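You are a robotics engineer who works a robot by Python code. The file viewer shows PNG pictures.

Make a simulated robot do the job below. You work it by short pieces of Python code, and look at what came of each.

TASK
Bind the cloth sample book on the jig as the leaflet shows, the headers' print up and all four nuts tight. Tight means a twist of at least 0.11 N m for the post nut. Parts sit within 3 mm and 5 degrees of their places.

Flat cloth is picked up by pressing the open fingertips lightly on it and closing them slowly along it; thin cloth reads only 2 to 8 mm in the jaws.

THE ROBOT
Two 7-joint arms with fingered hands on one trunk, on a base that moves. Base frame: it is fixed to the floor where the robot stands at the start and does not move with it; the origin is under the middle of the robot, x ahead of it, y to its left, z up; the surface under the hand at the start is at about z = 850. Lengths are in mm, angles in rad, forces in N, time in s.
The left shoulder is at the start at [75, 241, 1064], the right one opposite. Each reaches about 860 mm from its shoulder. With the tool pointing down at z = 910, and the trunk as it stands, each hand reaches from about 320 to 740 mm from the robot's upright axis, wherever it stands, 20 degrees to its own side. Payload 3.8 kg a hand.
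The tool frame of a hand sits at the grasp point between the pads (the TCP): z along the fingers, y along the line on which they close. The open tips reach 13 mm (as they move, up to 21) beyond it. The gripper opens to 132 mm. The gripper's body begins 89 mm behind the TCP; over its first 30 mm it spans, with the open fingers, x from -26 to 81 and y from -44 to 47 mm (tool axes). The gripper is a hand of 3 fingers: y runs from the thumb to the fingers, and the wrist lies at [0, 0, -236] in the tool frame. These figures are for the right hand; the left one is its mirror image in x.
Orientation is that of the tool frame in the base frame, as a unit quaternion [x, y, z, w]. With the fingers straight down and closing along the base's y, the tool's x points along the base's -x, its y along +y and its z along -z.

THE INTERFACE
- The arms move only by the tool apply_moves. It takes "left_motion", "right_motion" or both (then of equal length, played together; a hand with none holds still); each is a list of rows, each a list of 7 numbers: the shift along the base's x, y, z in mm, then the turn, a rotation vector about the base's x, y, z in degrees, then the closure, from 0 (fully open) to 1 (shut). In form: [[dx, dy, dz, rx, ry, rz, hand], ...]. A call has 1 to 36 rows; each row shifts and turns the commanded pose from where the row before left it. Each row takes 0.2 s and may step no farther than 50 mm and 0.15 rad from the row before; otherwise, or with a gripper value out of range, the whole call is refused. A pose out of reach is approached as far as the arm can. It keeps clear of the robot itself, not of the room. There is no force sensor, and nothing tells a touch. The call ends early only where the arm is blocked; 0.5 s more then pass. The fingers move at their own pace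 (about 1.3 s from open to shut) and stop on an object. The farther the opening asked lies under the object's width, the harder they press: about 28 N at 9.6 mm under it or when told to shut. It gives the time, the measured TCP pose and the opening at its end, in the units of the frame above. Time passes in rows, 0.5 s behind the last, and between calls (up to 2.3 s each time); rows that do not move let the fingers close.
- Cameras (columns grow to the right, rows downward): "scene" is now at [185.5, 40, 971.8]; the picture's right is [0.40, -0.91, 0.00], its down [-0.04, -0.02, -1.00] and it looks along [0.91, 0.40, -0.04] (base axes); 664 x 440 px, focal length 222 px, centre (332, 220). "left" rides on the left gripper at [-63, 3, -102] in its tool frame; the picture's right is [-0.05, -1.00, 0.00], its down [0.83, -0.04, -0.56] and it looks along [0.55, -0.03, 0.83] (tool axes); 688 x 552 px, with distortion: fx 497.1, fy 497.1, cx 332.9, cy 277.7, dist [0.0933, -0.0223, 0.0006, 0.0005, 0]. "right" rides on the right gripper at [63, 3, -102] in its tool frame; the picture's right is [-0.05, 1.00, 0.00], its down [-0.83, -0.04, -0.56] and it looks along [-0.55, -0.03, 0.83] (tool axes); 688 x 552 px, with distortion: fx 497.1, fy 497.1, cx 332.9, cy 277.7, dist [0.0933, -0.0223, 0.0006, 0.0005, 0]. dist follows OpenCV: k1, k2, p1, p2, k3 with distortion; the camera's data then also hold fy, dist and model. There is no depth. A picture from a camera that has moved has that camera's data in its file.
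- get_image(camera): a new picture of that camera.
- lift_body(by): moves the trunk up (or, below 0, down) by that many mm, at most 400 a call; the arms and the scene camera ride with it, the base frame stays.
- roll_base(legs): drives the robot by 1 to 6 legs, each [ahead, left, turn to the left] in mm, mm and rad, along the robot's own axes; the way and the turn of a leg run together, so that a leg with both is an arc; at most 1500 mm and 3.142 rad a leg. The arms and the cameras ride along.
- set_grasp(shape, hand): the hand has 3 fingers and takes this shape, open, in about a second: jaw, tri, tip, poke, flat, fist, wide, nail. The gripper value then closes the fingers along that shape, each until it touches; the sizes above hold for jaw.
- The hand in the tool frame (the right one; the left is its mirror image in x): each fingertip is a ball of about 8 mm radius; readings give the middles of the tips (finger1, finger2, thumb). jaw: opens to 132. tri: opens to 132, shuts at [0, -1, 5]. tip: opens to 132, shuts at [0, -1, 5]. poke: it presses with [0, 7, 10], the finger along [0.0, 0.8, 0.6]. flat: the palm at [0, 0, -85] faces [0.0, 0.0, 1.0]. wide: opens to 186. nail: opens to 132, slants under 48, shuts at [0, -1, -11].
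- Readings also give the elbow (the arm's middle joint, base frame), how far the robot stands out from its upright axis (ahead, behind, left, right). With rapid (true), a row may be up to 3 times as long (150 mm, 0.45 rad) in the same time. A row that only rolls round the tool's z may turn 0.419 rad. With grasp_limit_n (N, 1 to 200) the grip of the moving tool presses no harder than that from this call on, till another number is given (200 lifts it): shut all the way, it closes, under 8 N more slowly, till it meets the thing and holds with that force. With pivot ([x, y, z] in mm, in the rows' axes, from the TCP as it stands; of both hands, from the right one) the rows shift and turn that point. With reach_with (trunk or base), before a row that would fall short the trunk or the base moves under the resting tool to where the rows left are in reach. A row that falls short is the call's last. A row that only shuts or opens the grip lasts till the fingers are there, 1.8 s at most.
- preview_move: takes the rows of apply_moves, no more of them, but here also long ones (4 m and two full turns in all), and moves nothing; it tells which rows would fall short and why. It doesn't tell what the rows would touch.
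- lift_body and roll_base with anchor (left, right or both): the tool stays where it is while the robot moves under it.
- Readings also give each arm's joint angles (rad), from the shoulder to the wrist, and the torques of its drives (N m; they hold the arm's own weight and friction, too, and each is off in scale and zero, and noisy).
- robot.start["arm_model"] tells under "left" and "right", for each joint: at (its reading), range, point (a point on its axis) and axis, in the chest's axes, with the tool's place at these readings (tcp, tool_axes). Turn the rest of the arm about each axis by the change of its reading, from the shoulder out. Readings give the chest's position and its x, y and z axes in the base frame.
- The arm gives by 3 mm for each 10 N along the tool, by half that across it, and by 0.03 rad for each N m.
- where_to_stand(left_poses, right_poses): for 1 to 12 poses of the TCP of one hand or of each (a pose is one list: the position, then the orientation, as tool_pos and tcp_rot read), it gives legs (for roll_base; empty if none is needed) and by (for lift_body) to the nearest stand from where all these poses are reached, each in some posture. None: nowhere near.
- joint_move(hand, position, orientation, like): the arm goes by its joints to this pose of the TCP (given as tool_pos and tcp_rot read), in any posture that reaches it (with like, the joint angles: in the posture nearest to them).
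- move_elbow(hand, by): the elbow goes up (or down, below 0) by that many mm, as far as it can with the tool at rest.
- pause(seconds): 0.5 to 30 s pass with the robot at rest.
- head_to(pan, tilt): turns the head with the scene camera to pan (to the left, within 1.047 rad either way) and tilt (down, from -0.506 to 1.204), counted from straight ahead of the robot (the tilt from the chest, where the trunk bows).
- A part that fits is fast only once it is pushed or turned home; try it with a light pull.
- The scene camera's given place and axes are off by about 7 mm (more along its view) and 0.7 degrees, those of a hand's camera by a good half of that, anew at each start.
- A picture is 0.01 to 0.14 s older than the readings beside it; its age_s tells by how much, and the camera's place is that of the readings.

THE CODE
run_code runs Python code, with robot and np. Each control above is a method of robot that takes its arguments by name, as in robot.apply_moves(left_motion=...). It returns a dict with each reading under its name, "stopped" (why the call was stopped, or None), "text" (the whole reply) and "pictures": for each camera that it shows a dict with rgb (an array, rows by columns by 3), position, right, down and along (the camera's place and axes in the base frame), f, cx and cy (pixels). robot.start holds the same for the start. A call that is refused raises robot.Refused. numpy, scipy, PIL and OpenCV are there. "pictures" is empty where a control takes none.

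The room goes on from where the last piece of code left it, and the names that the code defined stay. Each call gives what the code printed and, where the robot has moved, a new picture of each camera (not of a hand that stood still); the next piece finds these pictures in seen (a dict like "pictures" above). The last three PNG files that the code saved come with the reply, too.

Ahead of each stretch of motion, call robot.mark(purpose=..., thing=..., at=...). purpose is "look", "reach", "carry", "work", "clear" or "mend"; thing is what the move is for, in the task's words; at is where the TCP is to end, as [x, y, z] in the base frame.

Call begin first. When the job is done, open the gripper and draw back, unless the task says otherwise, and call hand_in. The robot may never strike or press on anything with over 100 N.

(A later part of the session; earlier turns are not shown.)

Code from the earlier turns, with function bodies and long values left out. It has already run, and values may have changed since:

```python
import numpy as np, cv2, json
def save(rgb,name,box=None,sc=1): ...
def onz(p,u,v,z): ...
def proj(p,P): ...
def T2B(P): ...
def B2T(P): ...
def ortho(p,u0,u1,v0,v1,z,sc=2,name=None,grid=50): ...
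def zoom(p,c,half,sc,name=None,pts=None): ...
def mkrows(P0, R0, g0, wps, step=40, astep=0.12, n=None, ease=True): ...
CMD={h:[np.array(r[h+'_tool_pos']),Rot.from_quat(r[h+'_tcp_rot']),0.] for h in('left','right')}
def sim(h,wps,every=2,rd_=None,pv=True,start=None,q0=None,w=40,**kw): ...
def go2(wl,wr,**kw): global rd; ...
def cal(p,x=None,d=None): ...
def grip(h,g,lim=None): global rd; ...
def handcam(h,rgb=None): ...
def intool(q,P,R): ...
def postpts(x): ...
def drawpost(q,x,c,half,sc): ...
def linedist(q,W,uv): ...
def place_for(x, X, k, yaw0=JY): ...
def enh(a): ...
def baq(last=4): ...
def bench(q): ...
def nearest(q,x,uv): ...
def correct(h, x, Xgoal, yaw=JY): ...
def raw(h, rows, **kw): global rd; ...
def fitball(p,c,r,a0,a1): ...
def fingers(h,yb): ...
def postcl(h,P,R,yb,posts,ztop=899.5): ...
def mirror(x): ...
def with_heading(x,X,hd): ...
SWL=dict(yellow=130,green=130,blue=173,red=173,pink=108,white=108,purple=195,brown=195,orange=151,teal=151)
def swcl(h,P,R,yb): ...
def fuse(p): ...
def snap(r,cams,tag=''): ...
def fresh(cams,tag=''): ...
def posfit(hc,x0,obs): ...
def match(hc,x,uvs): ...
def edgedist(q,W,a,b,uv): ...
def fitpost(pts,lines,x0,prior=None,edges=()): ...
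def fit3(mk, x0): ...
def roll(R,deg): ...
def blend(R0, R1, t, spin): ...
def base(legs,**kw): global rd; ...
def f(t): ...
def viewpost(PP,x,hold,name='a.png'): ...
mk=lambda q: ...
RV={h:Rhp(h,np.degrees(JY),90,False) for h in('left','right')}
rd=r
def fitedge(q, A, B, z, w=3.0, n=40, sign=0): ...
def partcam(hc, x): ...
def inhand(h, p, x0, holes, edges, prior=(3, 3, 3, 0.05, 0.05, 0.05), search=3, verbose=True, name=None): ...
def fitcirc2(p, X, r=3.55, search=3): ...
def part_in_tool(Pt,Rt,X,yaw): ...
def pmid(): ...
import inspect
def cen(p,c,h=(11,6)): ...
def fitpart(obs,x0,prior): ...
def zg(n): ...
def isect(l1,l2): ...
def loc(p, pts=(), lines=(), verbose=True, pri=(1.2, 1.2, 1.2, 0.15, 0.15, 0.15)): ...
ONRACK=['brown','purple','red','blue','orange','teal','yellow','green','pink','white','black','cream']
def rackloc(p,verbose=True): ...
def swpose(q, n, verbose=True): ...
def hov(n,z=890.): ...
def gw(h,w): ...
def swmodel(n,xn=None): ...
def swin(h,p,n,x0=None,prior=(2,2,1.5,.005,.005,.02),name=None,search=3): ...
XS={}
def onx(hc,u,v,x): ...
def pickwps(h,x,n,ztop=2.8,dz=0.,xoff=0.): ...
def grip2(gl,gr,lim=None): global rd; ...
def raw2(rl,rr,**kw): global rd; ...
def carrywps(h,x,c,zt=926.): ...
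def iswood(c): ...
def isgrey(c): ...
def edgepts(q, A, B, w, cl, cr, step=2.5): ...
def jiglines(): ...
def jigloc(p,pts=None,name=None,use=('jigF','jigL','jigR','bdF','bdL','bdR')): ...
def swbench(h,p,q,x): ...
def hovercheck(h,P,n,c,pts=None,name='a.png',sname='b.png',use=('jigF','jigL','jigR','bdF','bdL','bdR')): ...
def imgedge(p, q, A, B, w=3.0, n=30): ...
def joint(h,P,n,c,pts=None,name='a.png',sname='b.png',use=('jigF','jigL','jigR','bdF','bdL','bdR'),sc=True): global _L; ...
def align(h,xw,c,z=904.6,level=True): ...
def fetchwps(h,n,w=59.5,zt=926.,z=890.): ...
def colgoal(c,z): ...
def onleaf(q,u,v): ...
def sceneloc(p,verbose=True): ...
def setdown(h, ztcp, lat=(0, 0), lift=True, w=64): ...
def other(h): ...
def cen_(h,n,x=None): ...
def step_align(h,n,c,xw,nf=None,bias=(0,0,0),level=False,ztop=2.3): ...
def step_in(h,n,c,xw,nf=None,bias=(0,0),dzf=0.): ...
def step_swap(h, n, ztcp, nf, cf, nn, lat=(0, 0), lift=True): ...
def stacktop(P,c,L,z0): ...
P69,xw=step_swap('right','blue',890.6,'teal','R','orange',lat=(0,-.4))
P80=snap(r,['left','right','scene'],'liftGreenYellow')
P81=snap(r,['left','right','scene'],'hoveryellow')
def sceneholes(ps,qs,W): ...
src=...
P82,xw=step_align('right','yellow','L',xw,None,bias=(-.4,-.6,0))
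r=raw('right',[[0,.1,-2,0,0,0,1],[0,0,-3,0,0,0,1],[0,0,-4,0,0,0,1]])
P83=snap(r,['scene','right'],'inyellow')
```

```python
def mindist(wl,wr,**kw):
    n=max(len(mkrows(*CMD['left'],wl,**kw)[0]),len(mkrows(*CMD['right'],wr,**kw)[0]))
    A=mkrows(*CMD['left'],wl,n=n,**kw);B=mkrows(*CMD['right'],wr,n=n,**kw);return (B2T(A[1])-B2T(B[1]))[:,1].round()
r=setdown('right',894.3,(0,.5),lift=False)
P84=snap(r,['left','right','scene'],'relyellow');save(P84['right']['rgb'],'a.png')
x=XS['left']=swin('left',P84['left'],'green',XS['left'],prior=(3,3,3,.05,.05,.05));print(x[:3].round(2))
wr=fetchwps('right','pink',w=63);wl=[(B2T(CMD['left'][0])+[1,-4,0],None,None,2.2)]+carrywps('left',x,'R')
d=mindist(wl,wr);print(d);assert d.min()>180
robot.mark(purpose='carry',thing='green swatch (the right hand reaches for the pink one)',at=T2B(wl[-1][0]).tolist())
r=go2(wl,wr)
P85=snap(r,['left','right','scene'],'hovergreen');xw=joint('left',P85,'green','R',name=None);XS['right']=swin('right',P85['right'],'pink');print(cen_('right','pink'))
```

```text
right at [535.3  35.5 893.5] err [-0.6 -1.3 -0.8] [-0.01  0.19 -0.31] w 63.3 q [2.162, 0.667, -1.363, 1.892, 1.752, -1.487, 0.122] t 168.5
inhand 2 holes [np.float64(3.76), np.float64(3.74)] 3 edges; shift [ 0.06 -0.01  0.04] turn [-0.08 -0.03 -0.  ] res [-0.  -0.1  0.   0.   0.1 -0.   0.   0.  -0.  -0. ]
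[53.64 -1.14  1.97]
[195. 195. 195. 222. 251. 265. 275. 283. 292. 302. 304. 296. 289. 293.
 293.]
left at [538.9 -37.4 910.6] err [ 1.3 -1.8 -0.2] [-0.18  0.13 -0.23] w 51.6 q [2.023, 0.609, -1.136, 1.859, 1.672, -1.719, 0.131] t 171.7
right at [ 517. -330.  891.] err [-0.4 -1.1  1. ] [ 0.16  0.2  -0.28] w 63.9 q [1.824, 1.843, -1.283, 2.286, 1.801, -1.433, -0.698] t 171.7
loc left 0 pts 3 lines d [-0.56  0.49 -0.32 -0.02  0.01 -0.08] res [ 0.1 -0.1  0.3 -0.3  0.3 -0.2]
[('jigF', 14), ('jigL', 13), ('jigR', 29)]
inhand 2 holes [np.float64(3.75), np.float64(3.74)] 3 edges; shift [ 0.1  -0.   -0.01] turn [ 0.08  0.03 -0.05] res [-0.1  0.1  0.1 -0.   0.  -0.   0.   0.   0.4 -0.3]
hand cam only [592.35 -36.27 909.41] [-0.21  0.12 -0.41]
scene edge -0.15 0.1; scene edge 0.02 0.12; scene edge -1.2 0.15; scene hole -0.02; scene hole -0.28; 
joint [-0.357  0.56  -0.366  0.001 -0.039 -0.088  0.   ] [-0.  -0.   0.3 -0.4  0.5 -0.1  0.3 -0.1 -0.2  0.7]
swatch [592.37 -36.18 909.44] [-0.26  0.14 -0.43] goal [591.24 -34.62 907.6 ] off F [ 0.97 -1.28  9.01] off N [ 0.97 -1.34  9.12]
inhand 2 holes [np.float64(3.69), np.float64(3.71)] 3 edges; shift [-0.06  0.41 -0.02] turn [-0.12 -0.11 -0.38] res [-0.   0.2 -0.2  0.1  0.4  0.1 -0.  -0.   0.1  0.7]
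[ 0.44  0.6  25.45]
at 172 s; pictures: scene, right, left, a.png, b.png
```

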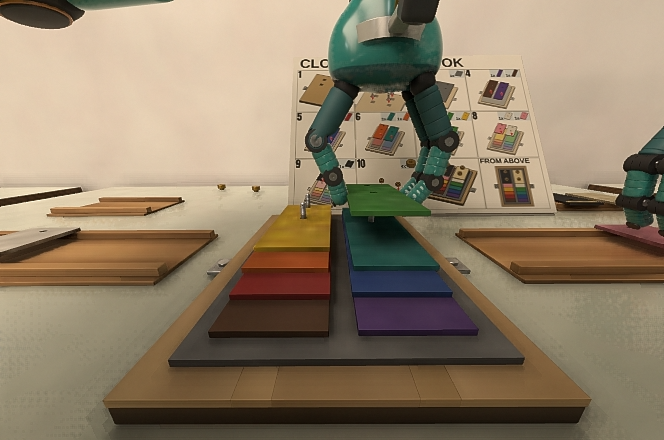

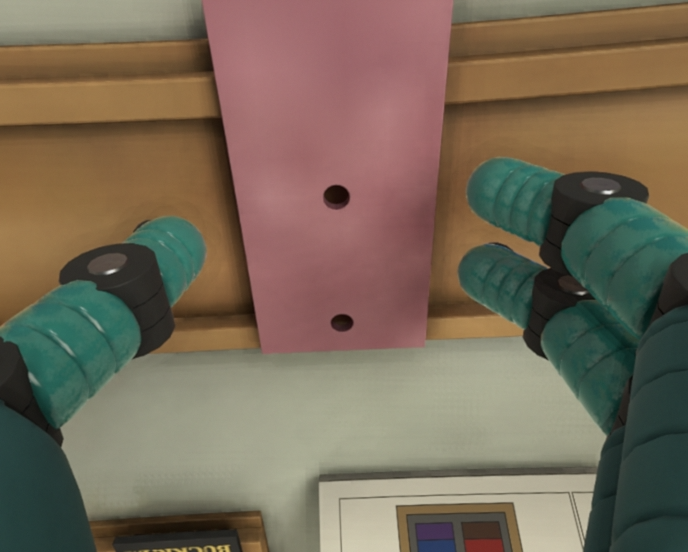

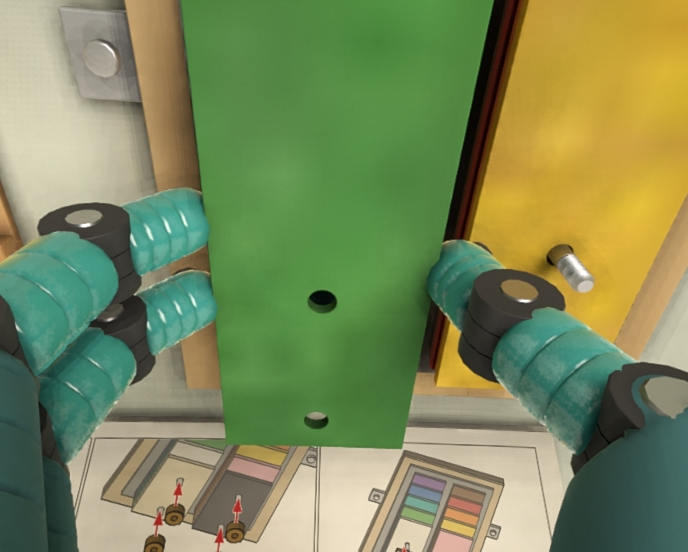

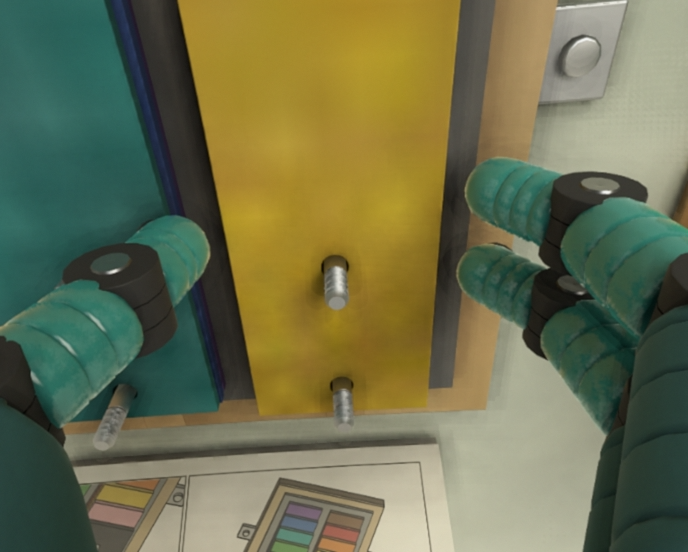

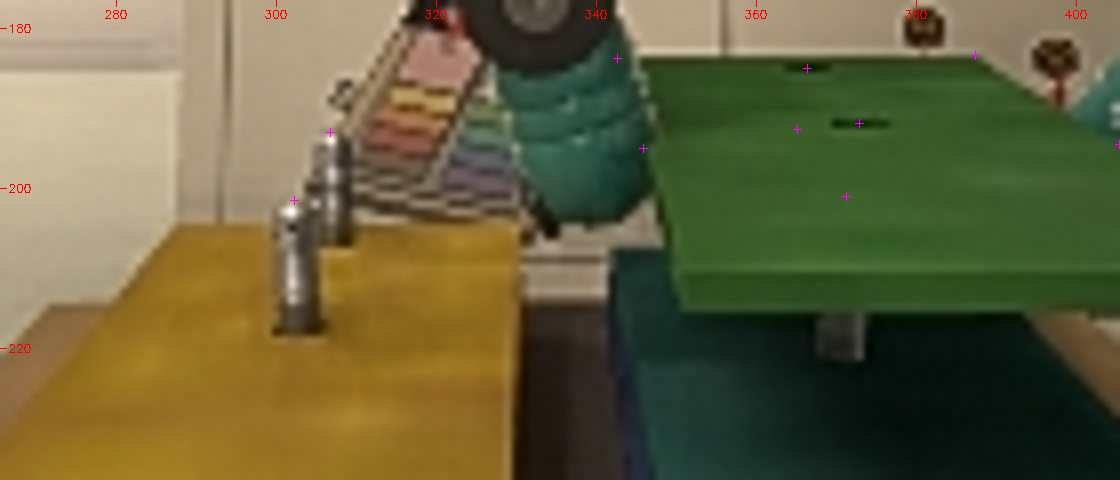

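```python
P86,xw=step_align('left','green','R',xw,'pink',bias=(.2,-.5,0),ztop=2.8)
```

```text
shift [-1.12  1.56 -3.94] turn [0. 0. 0.]
right pink shift [ -0.44   0.3  -22.65] yaw -0.23
left at [536.2 -36.6 906.9] err [-0.5 -2.1  0.1] [-0.18  0.13 -0.23] w 51.6 q [2.016, 0.609, -1.141, 1.868, 1.665, -1.714, 0.136] t 173.2
right at [ 516.3 -330.9  869. ] err [-0.7 -2.3  1.6] [ 0.16  0.2  -0.28] w 63.9 q [1.775, 1.833, -1.307, 2.297, 1.749, -1.379, -0.686] t 173.2
loc left 0 pts 3 lines d [-0.01 -0.33  0.17  0.05  0.02 -0.09] res [ 0.1 -0.1 -0.1  0.   0.3 -0.3]
[('jigF', 21), ('jigL', 11), ('jigR', 32)]
inhand 2 holes [np.float64(3.73), np.float64(3.77)] 3 edges; shift [-0.09 -0.   -0.08] turn [ 0.   -0.04  0.01] res [ 0.  -0.1 -0.   0.1 -0.  -0.  -0.   0.  -0.  -0. ]
hand cam only [590.49 -35.43 904.66] [-0.23  0.16 -0.44]
scene edge -0.25 0.05; scene edge -0.5 0.65; scene edge -1.93 0.17; scene hole -0.52; scene hole -0.32; 
joint [ 0.382 -0.173  0.106  0.08  -0.057 -0.129  0.   ] [-0.4  0.1 -0.2 -0.1  0.7  0.1  0.5  1.3  0.4]
swatch [590.55 -35.21 904.71] [-0.32  0.19 -0.44] goal [591.24 -34.62 907.6 ] off F [-0.85 -0.31  4.28] off N [-0.85 -0.36  4.42]
inhand 2 holes [np.float64(3.7), np.float64(3.73)] 3 edges; shift [-0.34  0.28  0.22] turn [-0.03 -0.12 -0.34] res [ 0.   0.1 -0.2  0.1  0.2  0.3  0.   0.   0.3  0.2]
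pink centre in tool [-0.36  1.18  3.39]
at 173 s; pictures: scene, right, left, b.png
```

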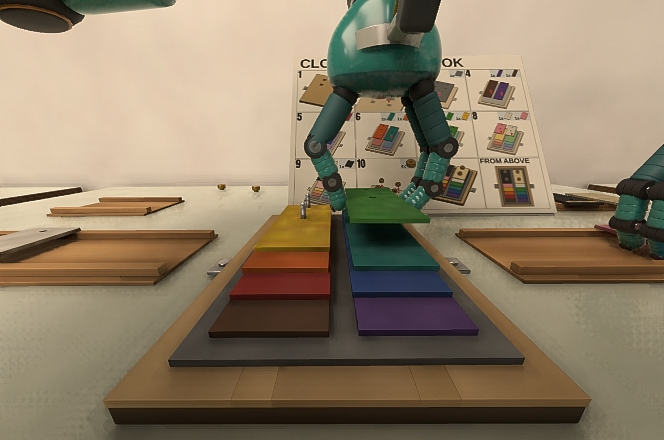

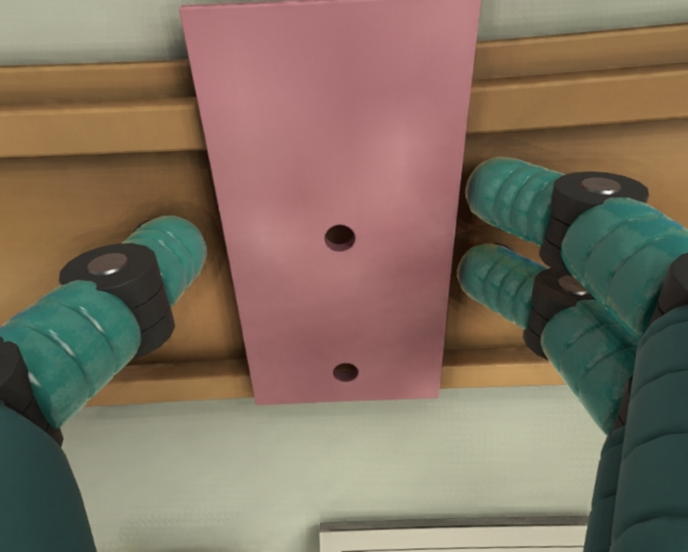

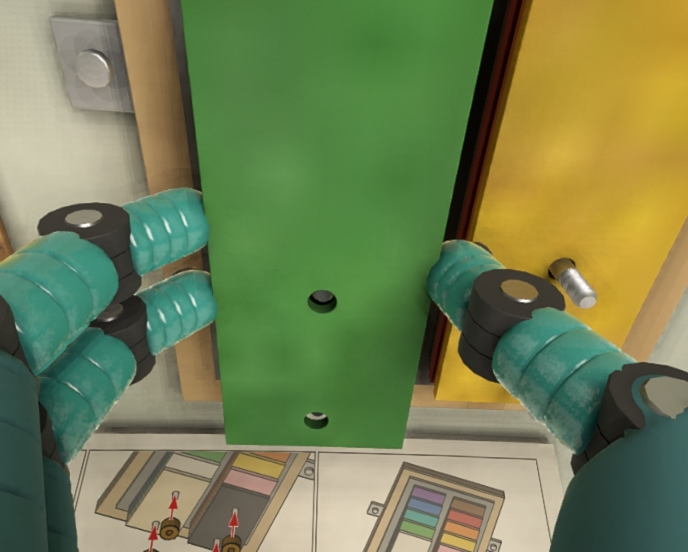

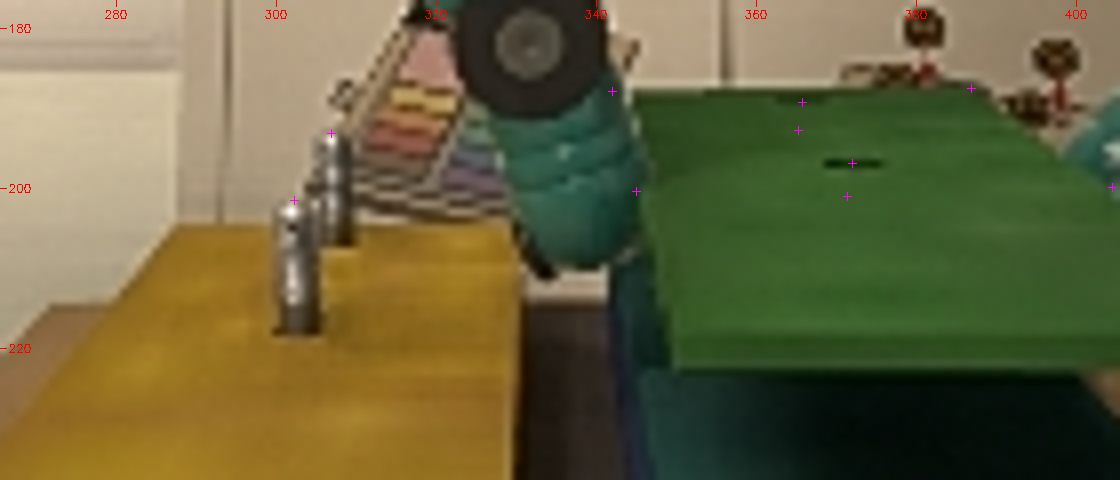

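```python
_si=inspect.getsource(step_in).replace('dzf=0.)','dzf=0.,zt=895.4)').replace('dz=895.4-','dz=zt-');exec(_si)
P87=step_in('left','green','R',xw,'pink',bias=(-.2,-.3),dzf=0,zt=896.)
```

```text
corr [0.5  0.29]
left at [537.  -34.3 898. ] err [-0.2 -0.  -0.1] [-0.07  0.11 -0.23] w 51.6 q [1.998, 0.611, -1.152, 1.874, 1.646, -1.703, 0.134] t 174.9
right at [ 516.4 -331.2  869.1] err [-0.6 -2.6  1.7] [ 0.25  0.07 -0.28] w 50.6 q [1.775, 1.834, -1.307, 2.297, 1.749, -1.379, -0.686] t 174.9
inhand 2 holes [np.float64(3.71), np.float64(3.71)] 3 edges; shift [-0.09 -1.33  0.03] turn [-0.16  0.36  0.41] res [ 0.1  0.1 -0.4  0.   0.2  0.2 -0.1  0.3  0.2 -0. ]
pink centre in tool [-0.45 -0.45  3.15] [[12.2, 33.5, 4.7], [-11.8, 34.0, 5.4], [-0.3, -35.1, 4.1]]
at 175 s; pictures: scene, right, left, a.png
```

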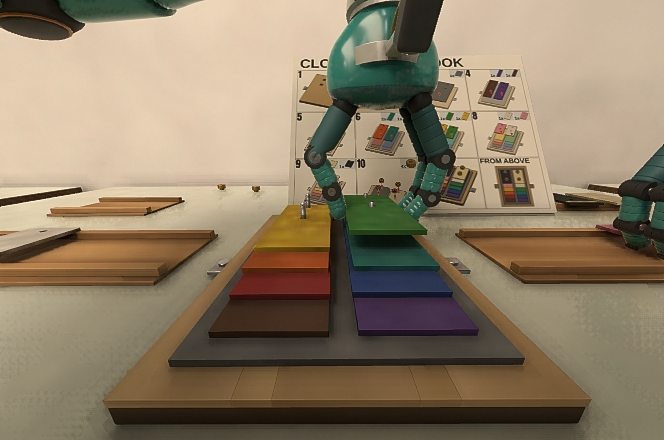

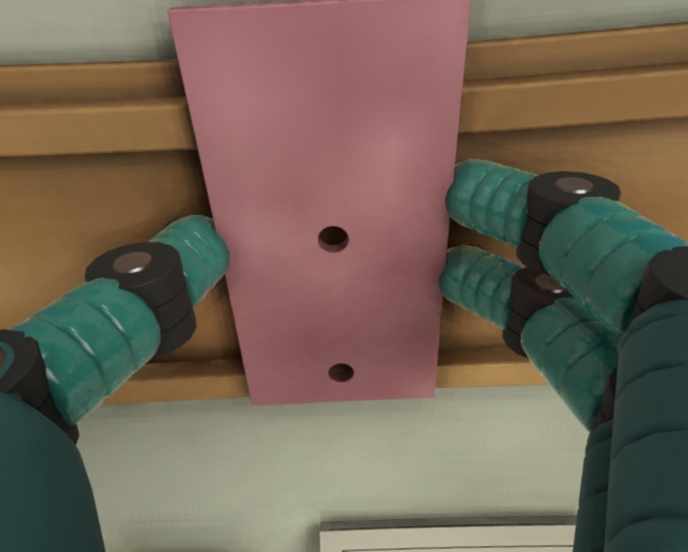

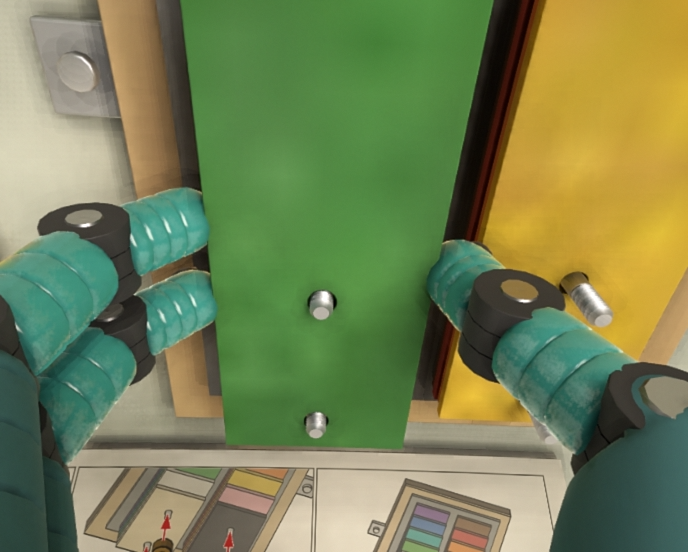

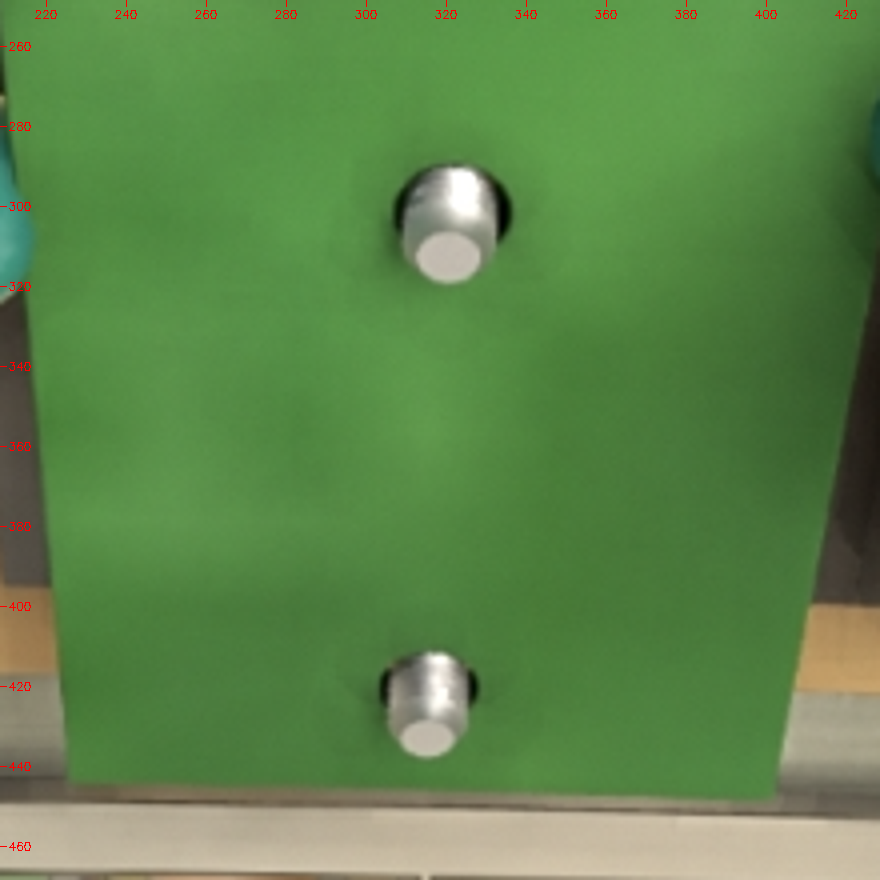

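```python
def release2(h,w=61):
    g=gw(h,w);A=[[0,0,0,0,0,0,g]]*3;B=[[0,0,2,0,0,0,1],[0,0,5,0,0,0,1],[0,0,5,0,0,0,1]]
    return raw2(A,B) if h=='left' else raw2(B,A)
r=release2('left')
P88=snap(r,['left','right','scene'],'relgreen');save(P88['left']['rgb'],'a.png');ONRACK.remove('pink')
x0=XS['right'];x=XS['right']=swin('right',P88['right'],'pink',x0,prior=(3,3,3,.05,.05,.05));print(x[:3].round(2))
assert abs(x[2]-x0[2])<2 and rd['right_grip_width']>48
print('green',stacktop(P88,'R',130,884),'yellow',stacktop(P88,'L',130,884))
assert stacktop(P88,'R',130,884)[0]<886.5
wc=carrywps('right',x,'L');wf=fetchwps('left','white',w=63);d=mindist(wf,wc);print(d);assert d.min()>180
robot.mark(purpose='carry',thing='pink swatch (the left hand reaches for the white one)',at=T2B(wc[-1][0]).tolist())
r=go2(wf,wc)
P89=snap(r,['left','right','scene'],'hoverpink');xw=joint('right',P89,'pink','L',name=None);XS['left']=swin('left',P89['left'],'white');print(cen_('left','white'))
```

```text
left at [537.1 -34.2 898.2] err [-0.1  0.   0.1] [-0.18  0.13 -0.23] w 60.5 q [1.998, 0.611, -1.152, 1.874, 1.646, -1.703, 0.134] t 175.9
right at [ 516.8 -330.9  879.2] err [-0.1 -2.3 -0.2] [ 0.25  0.07 -0.28] w 50.6 q [1.792, 1.841, -1.288, 2.293, 1.775, -1.405, -0.693] t 175.9
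inhand 2 holes [np.float64(3.76), np.float64(3.71)] 3 edges; shift [-0.06 -0.01  0.2 ] turn [-0.12  0.15 -0.03] res [-0.1  0.2 -0.3  0.   0.5  0.1 -0.   0.4  0.5  0.1]
[-42.51  -0.31   3.38]
green [884.07, 883.49] yellow [883.47, 883.96]
[294. 289. 277. 287. 295. 299. 306. 313. 320. 325. 325. 310. 294. 294.
 294.]
left at [519.1 327.6 891.4] err [ 0.5 -2.7  1.4] [ 0.07  0.34 -0.17] w 61.9 q [1.482, 1.831, -0.901, 2.279, 1.815, -1.478, -0.691] t 179.2
right at [548.4  35.4 912.7] err [-0.1 -0.6  0.9] [0.15 0.03 0.01] w 50.6 q [2.197, 0.675, -1.344, 1.841, 1.782, -1.522, 0.079] t 179.2
loc right 0 pts 2 lines d [-0.78 -0.23  0.25 -0.   -0.01 -0.02] res [-0.1  0.1  0.2 -0.3]
[('jigF', 16), ('jigL', 25)]
inhand 2 holes [np.float64(3.71), np.float64(3.7)] 3 edges; shift [-0.14  0.02 -0.01] turn [-0.02  0.08  0.02] res [-0.1  0.  -0.4  0.1  0.7  0.1 -0.1  0.5  0.2 -0. ]
hand cam only [591.82  34.33 908.71] [ 0.11  0.01 -0.23]
scene edge -0.3 0.0; scene edge 0.45 0.1; scene edge 0.5 0.05; scene hole -0.5; scene hole -1.23; 
joint [ 0.003 -0.411  0.422 -0.05  -0.155 -0.044 -0.003] [-0.3  0.5 -0.6 -1.5  0.5 -0.4 -0.3  0.5  2.9]
swatch [591.56  34.75 908.87] [-0.03 -0.03 -0.29] goal [590.99  35.47 907.6 ] off F [ 0.96 -0.75  8.44] off N [ 0.77 -0.53  8.42]
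inhand 2 holes [np.float64(3.7), np.float64(3.72)] 3 edges; shift [-0.06  0.17 -0.14] turn [-0.03 -0.09  0.  ] res [ 0.  -0.2 -0.2  0.1  0.2  0.2 -0.   0.  -0.   0. ]
[-0.25 -2.49 25.28]
at 179 s; pictures: scene, right, left, a.png, b.png
```

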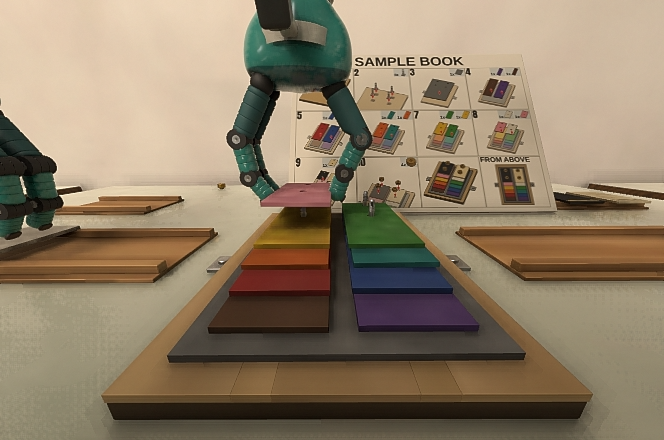

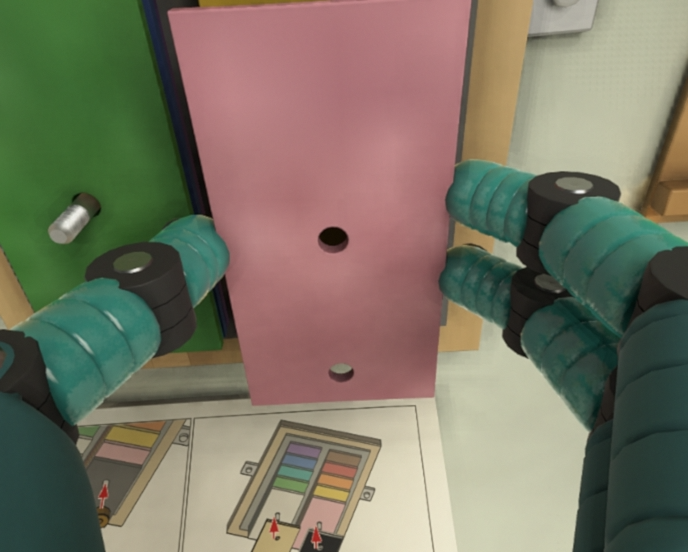

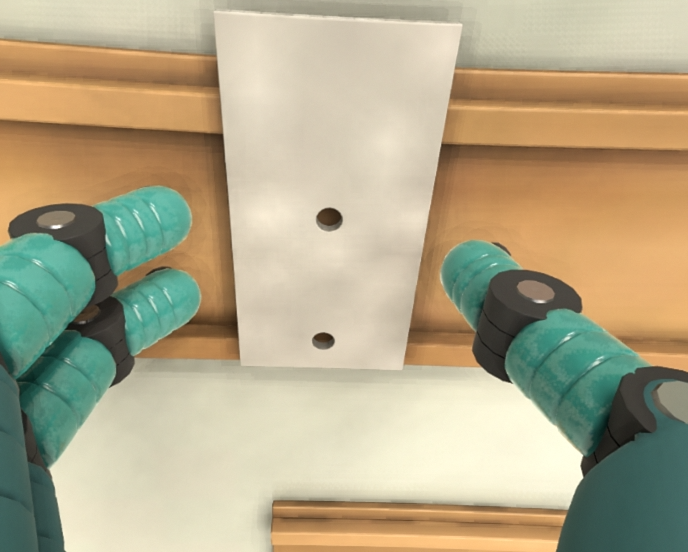

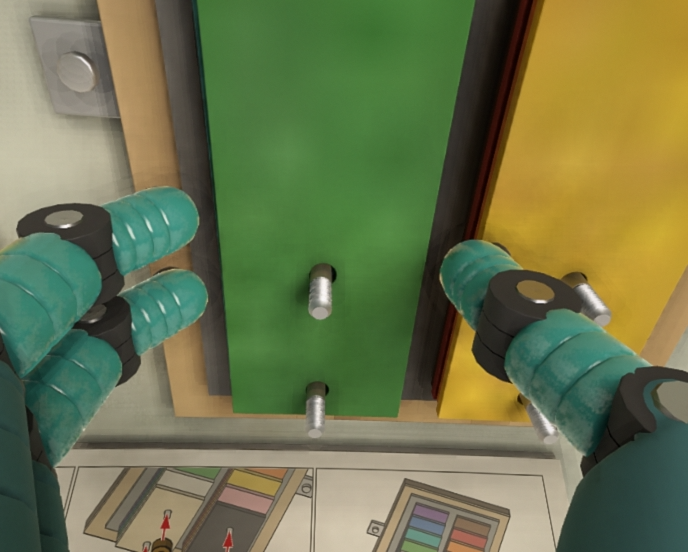

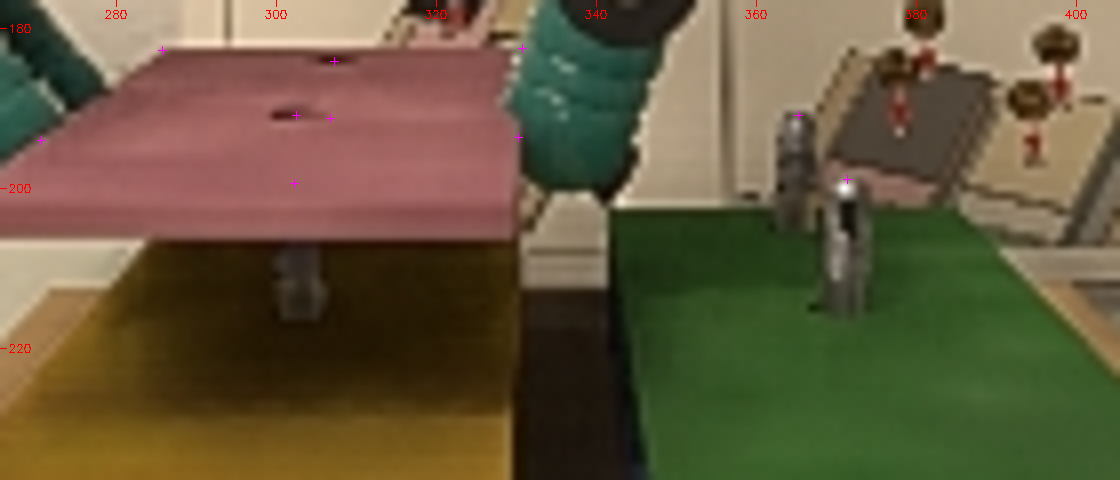

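```python
P90,xw=step_align('right','pink','L',xw,'white',bias=(0,-.2,0),ztop=2.8)
```

```text
shift [-0.57  0.73 -3.37] turn [0. 0. 0.]
left white shift [ -0.24   2.79 -22.48] yaw 0.2
left at [518.2 331.2 869.3] err [-0.1 -2.   1.8] [ 0.07  0.34 -0.17] w 61.9 q [1.435, 1.826, -0.927, 2.288, 1.763, -1.424, -0.689] t 180.7
right at [546.9  35.4 909.2] err [-1.  -1.2  0.7] [0.15 0.03 0.01] w 50.6 q [2.192, 0.675, -1.346, 1.85, 1.777, -1.517, 0.086] t 180.7
loc right 0 pts 2 lines d [-0.85 -0.45  0.31 -0.    0.01 -0.06] res [-0.1  0.   0.4 -0.5]
[('jigF', 22), ('jigL', 26)]
inhand 2 holes [np.float64(3.74), np.float64(3.72)] 3 edges; shift [0.03 0.01 0.01] turn [-0.02  0.01  0.01] res [-0.2  0.2 -0.3  0.1  0.7  0.1 -0.1  0.4  0.5  0.2]
hand cam only [590.36  34.53 905.69] [ 0.19  0.04 -0.25]
scene edge -0.3 0.15; scene edge 0.4 0.12; scene edge 0.35 0.05; scene hole -0.78; 
joint [-0.348 -0.586  0.301 -0.035 -0.093 -0.071 -0.002] [-0.2  0.2 -0.2 -1.4  0.4 -0.3 -0.3  1.8]
swatch [590.1   34.78 905.89] [ 0.1   0.02 -0.3 ] goal [590.99  35.47 907.6 ] off F [-0.5  -0.72  5.46] off N [-0.7  -0.49  5.48]
inhand 2 holes [np.float64(3.7), np.float64(3.73)] 3 edges; shift [ 0.21 -0.58 -0.22] turn [-0.02 -0.05  0.04] res [-0.2 -0.1  0.   0.1  0.3 -0.  -0.  -0.   0.   0. ]
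white centre in tool [ 0.02 -0.35  3.23]
at 181 s; pictures: scene, left, b.png
```

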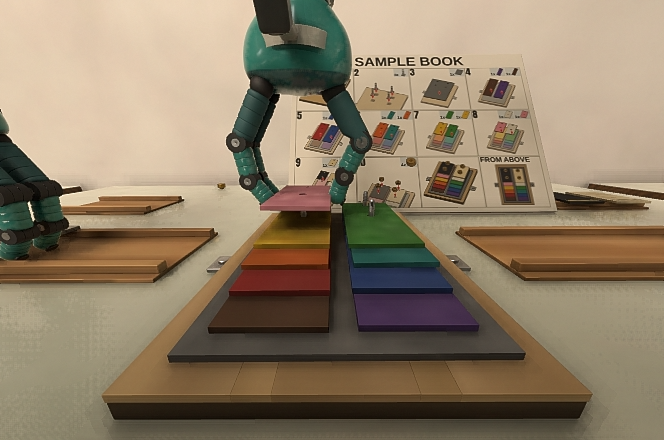

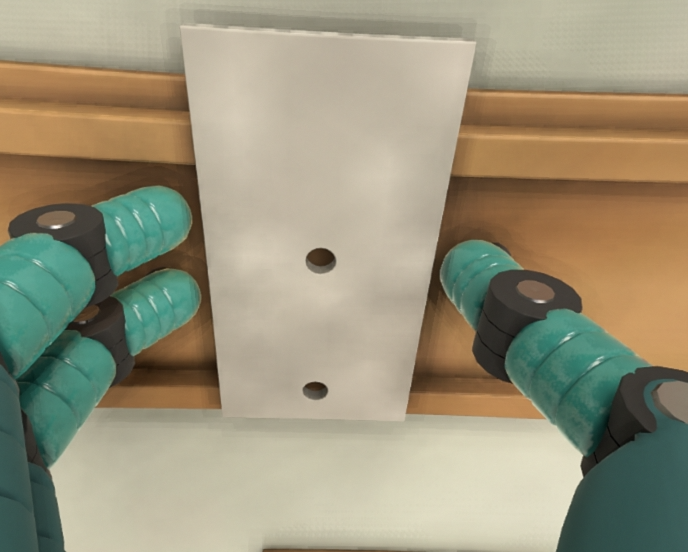

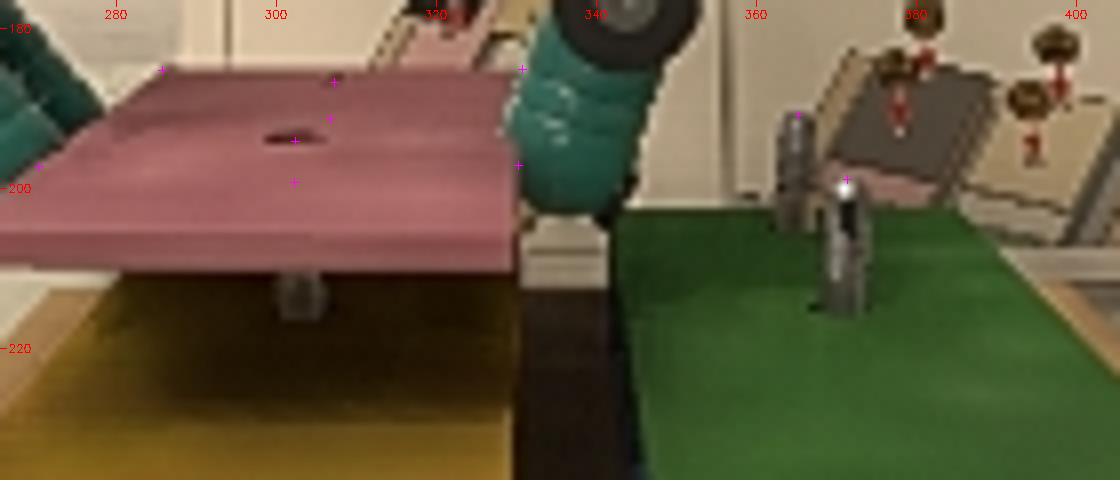

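```python
P91=step_in('right','pink','L',xw,'white',bias=(-.5,-.25),dzf=0,zt=895.)
```

```text
corr [0.4  0.45]
left at [518.3 331.3 869.5] err [-0.1 -1.9  2. ] [ 0.07  0.34 -0.17] w 50.7 q [1.435, 1.827, -0.927, 2.288, 1.763, -1.422, -0.691] t 182.3
right at [549.   36.9 899. ] err [ 0.7 -0.1  1.4] [ 0.13 -0.08  0.01] w 50.6 q [2.175, 0.668, -1.356, 1.854, 1.756, -1.504, 0.089] t 182.3
inhand 2 holes [np.float64(3.7), np.float64(3.73)] 3 edges; shift [ 0.04  0.44 -0.09] turn [ 0.78 -0.02 -0.11] res [-0.1 -0.1  0.1  0.   0.  -0.   0.  -0.  -0.  -0.1]
white centre in tool [0.06 0.01 3.16] [[-12.0, 33.9, 6.0], [12.2, 33.6, 5.0], [0.1, -34.3, 3.3]]
at 182 s; pictures: scene, right, left, a.png
```

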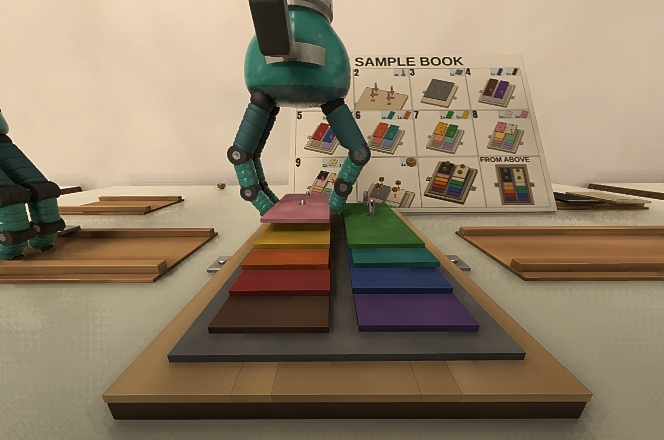

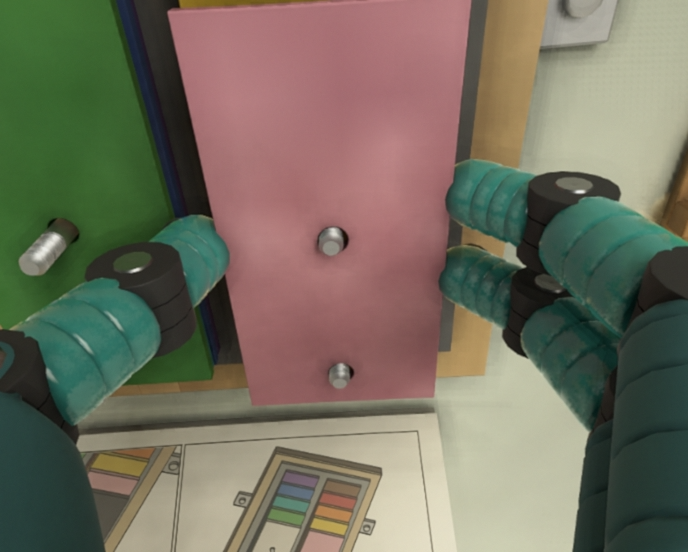

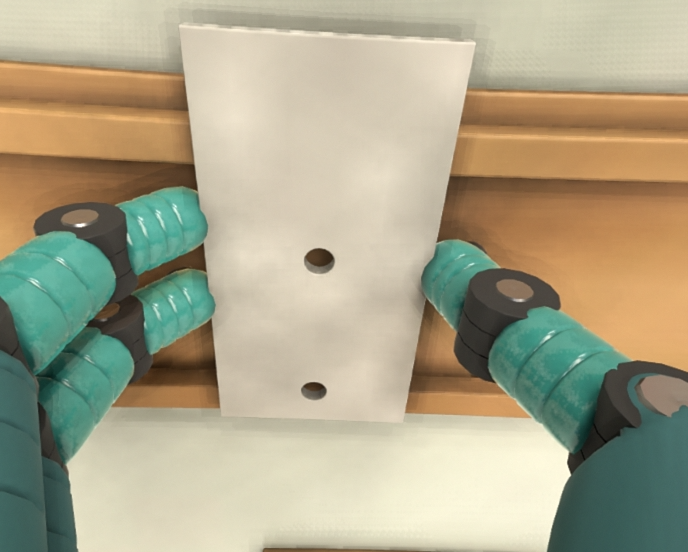

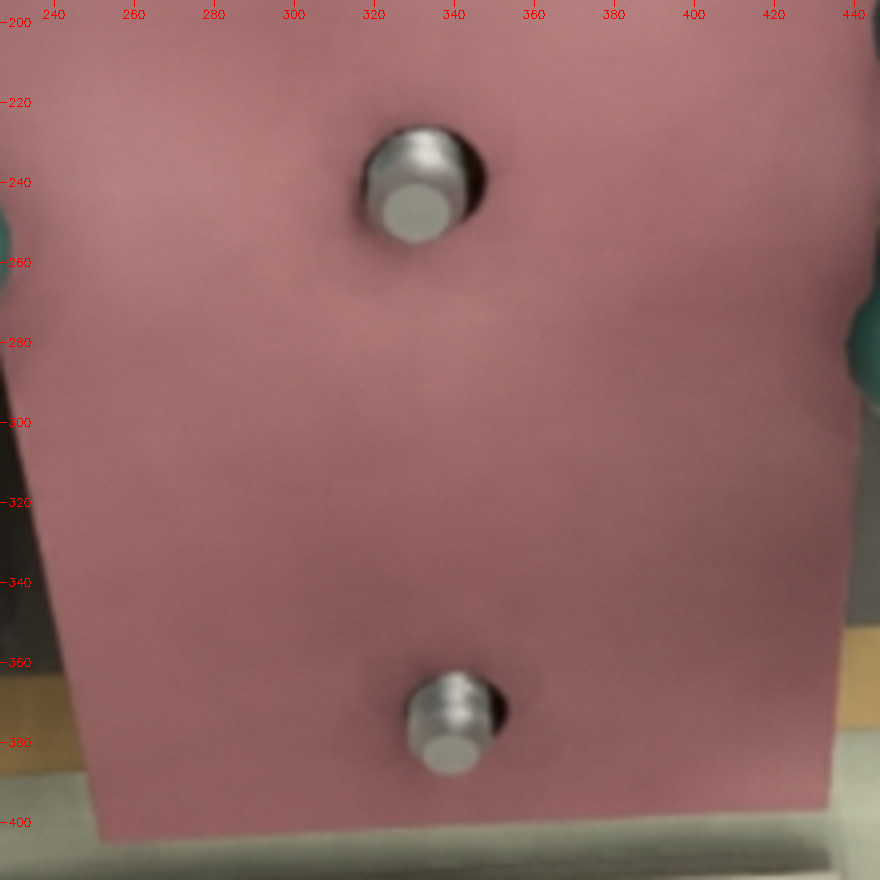

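```python
r=release2('right')
P92=snap(r,['left','right','scene'],'relpink');ONRACK.remove('white')
x0=XS['left'];x=XS['left']=swin('left',P92['left'],'white',x0,prior=(3,3,3,.05,.05,.05));print(x[:3].round(2))
print('pink',stacktop(P92,'L',108,888))
q=rackloc(P85['right']) if 0 else cal(P85['right'])
print('leaflet corner',B2T(onz(q,319.5,480,852)).round(1),B2T(onz(q,319.5,480,855)).round(1))
ortho(cal(P69['right']),620,780,-540,-340,865.4,4,'a.png',20)
P0=B2T(CMD['right'][0]);H=hov('cream')
wr=[(np.r_[P0[:2],920],None,None,22),((556,-50,927),RV['right'],None),((612,-400,930),None,None,46),((690,-482,915),None,gw('right',59.5),46),(H,None,None,16)]
sim('right',wr,2,w=62);
print(robot.start['arm_model']['right']['range'] if 'range' in robot.start['arm_model']['right'] else robot.start['arm_model']['right'])
```

```text
left at [518.7 331.4 881.4] err [ 0.3 -1.7  1.9] [ 0.05  0.22 -0.17] w 51.1 q [1.45, 1.84, -0.909, 2.283, 1.792, -1.447, -0.703] t 183.3
right at [548.9  36.7 899.1] err [ 0.6 -0.3  1.5] [0.15 0.03 0.01] w 60.1 q [2.175, 0.668, -1.356, 1.854, 1.756, -1.504, 0.089] t 183.3
inhand 2 holes [np.float64(3.74), np.float64(3.73)] 2 edges; shift [ 0.01  0.02 -0.03] turn [ 0.14 -0.12  0.02] res [-0.  0.  0. -0. -0. -0.  0. -0.]
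[ 4.207e+01 -2.000e-02  2.840e+00]
pink [887.61, 887.48]
leaflet corner [ 661.9 -343.5  852. ] [ 657.5 -343.2  855. ]
0 [548.  37. 898.] [ 2.18  0.66 -1.36  1.85  1.76 -1.51  0.09] 0.0 0.0 elb [ 542. -264. 1144.] wr [ 548.   34. 1134.] [(69, 'fing-table'), (70, 'fing-table')]
2 [549.  34. 922.] [ 2.21  0.68 -1.33  1.84  1.8  -1.54  0.07] 0.0 0.0 elb [ 539. -267. 1157.] wr [ 548.   32. 1158.] [(93, 'fing-table'), (94, 'fing-table')]
4 [555. -45. 927.] [ 2.16  0.91 -1.31  1.99  1.82 -1.56 -0.01] 0.0 0.0 elb [ 521. -342. 1158.] wr [ 555.  -45. 1163.] [(99, 'fing-table'), (99, 'fing-table')]
6 [ 563. -124.  928.] [ 2.1   1.15 -1.29  2.08  1.83 -1.57 -0.16] 0.0 0.0 elb [ 485. -412. 1156.] wr [ 564. -124. 1165.] [(95, 'tip-leaf'), (100, 'fing-table')]
8 [ 573. -209.  929.] [ 2.04  1.4  -1.28  2.11  1.84 -1.58 -0.39] 0.0 0.0 elb [ 432. -472. 1156.] wr [ 573. -209. 1165.] [(88, 'tip-leaf'), (98, 'tip-leaf')]
10 [ 585. -293.  930.] [ 1.98  1.6  -1.29  2.04  1.84 -1.58 -0.66] 0.0 0.0 elb [ 379. -509. 1156.] wr [ 585. -293. 1166.] [(78, 'tip-leaf'), (88, 'tip-leaf')]
12 [ 603. -371.  930.] [ 1.93  1.71 -1.31  1.9   1.83 -1.58 -0.93] 0.0 0.0 elb [ 346. -524. 1157.] wr [ 603. -371. 1166.] [(63, 'tip-leaf'), (84, 'tip-leaf')]
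14 [ 641. -442.  926.] [ 1.9   1.69 -1.34  1.61  1.8  -1.59 -1.2 ] 0.0 0.0 elb [ 353. -523. 1151.] wr [ 641. -443. 1163.] [(55, 'tip-leaf'), (59, 'fing-leaf')]
16 [ 695. -483.  913.] [ 1.89  1.53 -1.36  1.26  1.77 -1.59 -1.4 ] 0.0 0.0 elb [ 397. -503. 1137.] wr [ 695. -483. 1149.] [(64, 'fing-leaf'), (68, 'tip-leaf')]
18 [ 719. -488.  895.] [ 1.87  1.45 -1.37  1.12  1.75 -1.57 -1.46] 0.0 0.0 elb [ 420. -489. 1126.] wr [ 719. -488. 1131.] [(67, 'fing-table'), (67, 'fing-table')]
19 [ 721. -488.  890.] [ 1.86  1.44 -1.37  1.11  1.75 -1.56 -1.47] 0.0 0.0 elb [ 422. -488. 1124.] wr [ 721. -488. 1126.] [(62, 'fing-table'), (62, 'fing-table')]
every row is in reach
right fingertips at the last pose, as now bent (base frame): [[830.0, -133.0, 886.0], [852.0, -123.0, 886.0], [871.0, -199.0, 887.0]]
[[-1.15192, 2.96706], [-0.40143, 2.56563], [-2.56563, 2.56563], [0.03491, 2.51327], [-2.86234, 2.86234], [-2.00713, 2.00713], [-3.00197, 3.00197]]
at 183 s; pictures: scene, right, left, a.png
```

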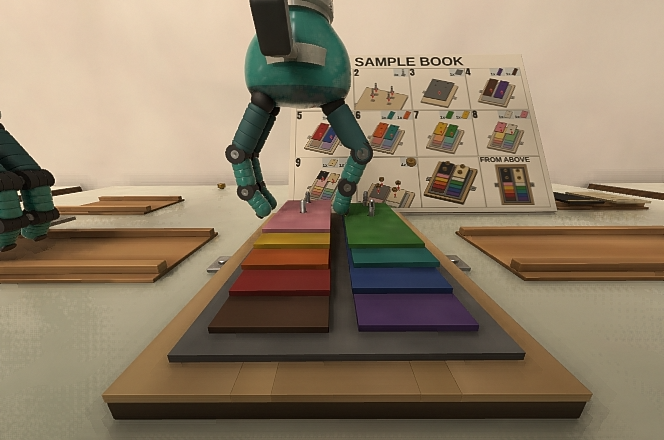

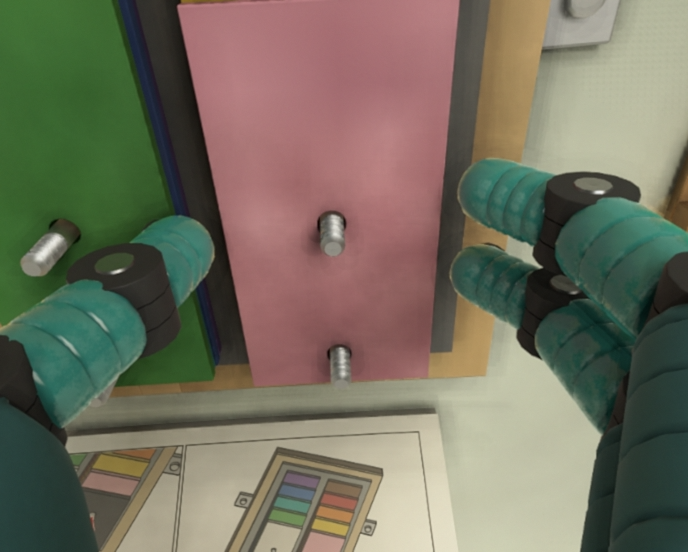

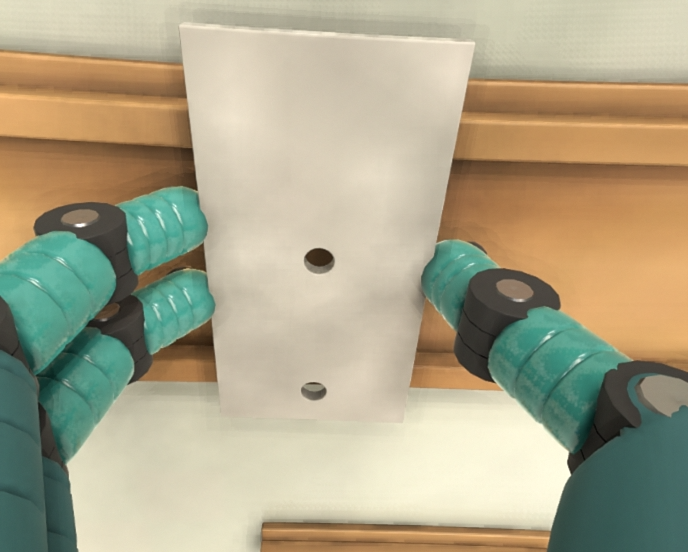

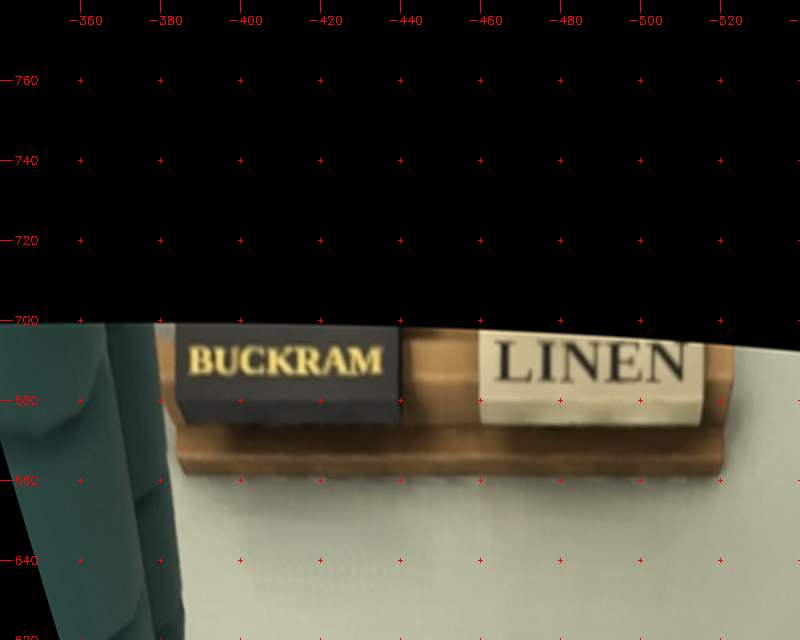

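```python
SWL.update(black=86,cream=86);H=hov('cream')
wr=[(np.r_[P0[:2],920],None,None,22),((556,-50,927),RV['right'],None),((612,-400,930),None,None,46),((690,-482,915),None,gw('right',59.5),46),(H,None,None,16)]
wc=carrywps('left',XS['left'],'R');d=mindist(wc,wr);print(d);assert d.min()>180
robot.mark(purpose='carry',thing='white swatch (the right hand reaches for the cream header)',at=T2B(wc[-1][0]).tolist())
r=go2(wc,wr)
P93=snap(r,['left','right','scene'],'hoverwhite');xw=joint('left',P93,'white','R',name='a.png');XS['right']=swin('right',P93['right'],'cream',name='c.png');print(cen_('right','cream'))
```

```text
[296. 292. 286. 305. 332. 349. 365. 380. 395. 410. 423. 436. 448. 458.
 470. 474. 462. 455. 454. 454.]
left at [549.3 -35.9 913.9] err [ 0.  -1.5  2.1] [-0.18  0.17  0.15] w 51.1 q [2.005, 0.621, -1.117, 1.833, 1.663, -1.717, 0.089] t 187.6
right at [ 721.7 -489.   890.2] err [ 0.1 -1.   0.2] [-0.07  0.25 -0.28] w 59.5 q [1.855, 1.428, -1.37, 1.1, 1.752, -1.562, -1.471] t 187.6
loc left 0 pts 3 lines d [-0.31 -0.21  0.37  0.   -0.05 -0.04] res [ 0.3 -0.2 -0.  -0.1 -0.1  0.1]
[('jigF', 15), ('jigL', 13), ('jigR', 24)]
inhand 2 holes [np.float64(3.77), np.float64(3.71)] 3 edges; shift [ 0.19  0.01 -0.25] turn [ 0.   -0.41 -0.05] res [-0.   3.8 -0.1 -0.2 -0.  -0.  -0.   0.1  3.1  2.9]
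hand cam only [592.1  -36.07 909.82] [-0.33 -0.31 -0.13]
scene edge -0.2 0.12; scene edge -0.1 0.17; scene edge -1.65 0.12; scene hole 0.36; scene hole -0.45; 
joint [-0.138 -0.162  0.287  0.018 -0.098 -0.021 -0.   ] [ 0.2 -0.3 -0.  -0.2  0.  -0.   0.3  0.1 -1.6  1.6]
swatch [592.03 -36.02 909.92] [-0.36 -0.3  -0.17] goal [591.24 -34.62 907.6 ] off F [ 0.63 -1.12  9.49] off N [ 0.64 -1.39  9.26]
inhand 2 holes [np.float64(3.74), np.float64(3.71)] 3 edges; shift [-0.3   0.36  0.23] turn [-0.07 -0.13 -0.02] res [-0.3 -0.4 -0.3  0.3  0.6  0.5 -0.   0.1 -0.1 -0. ]
[ 0.25  1.04 25.01]
at 188 s; pictures: scene, right, left, a.png, b.png, c.png
```

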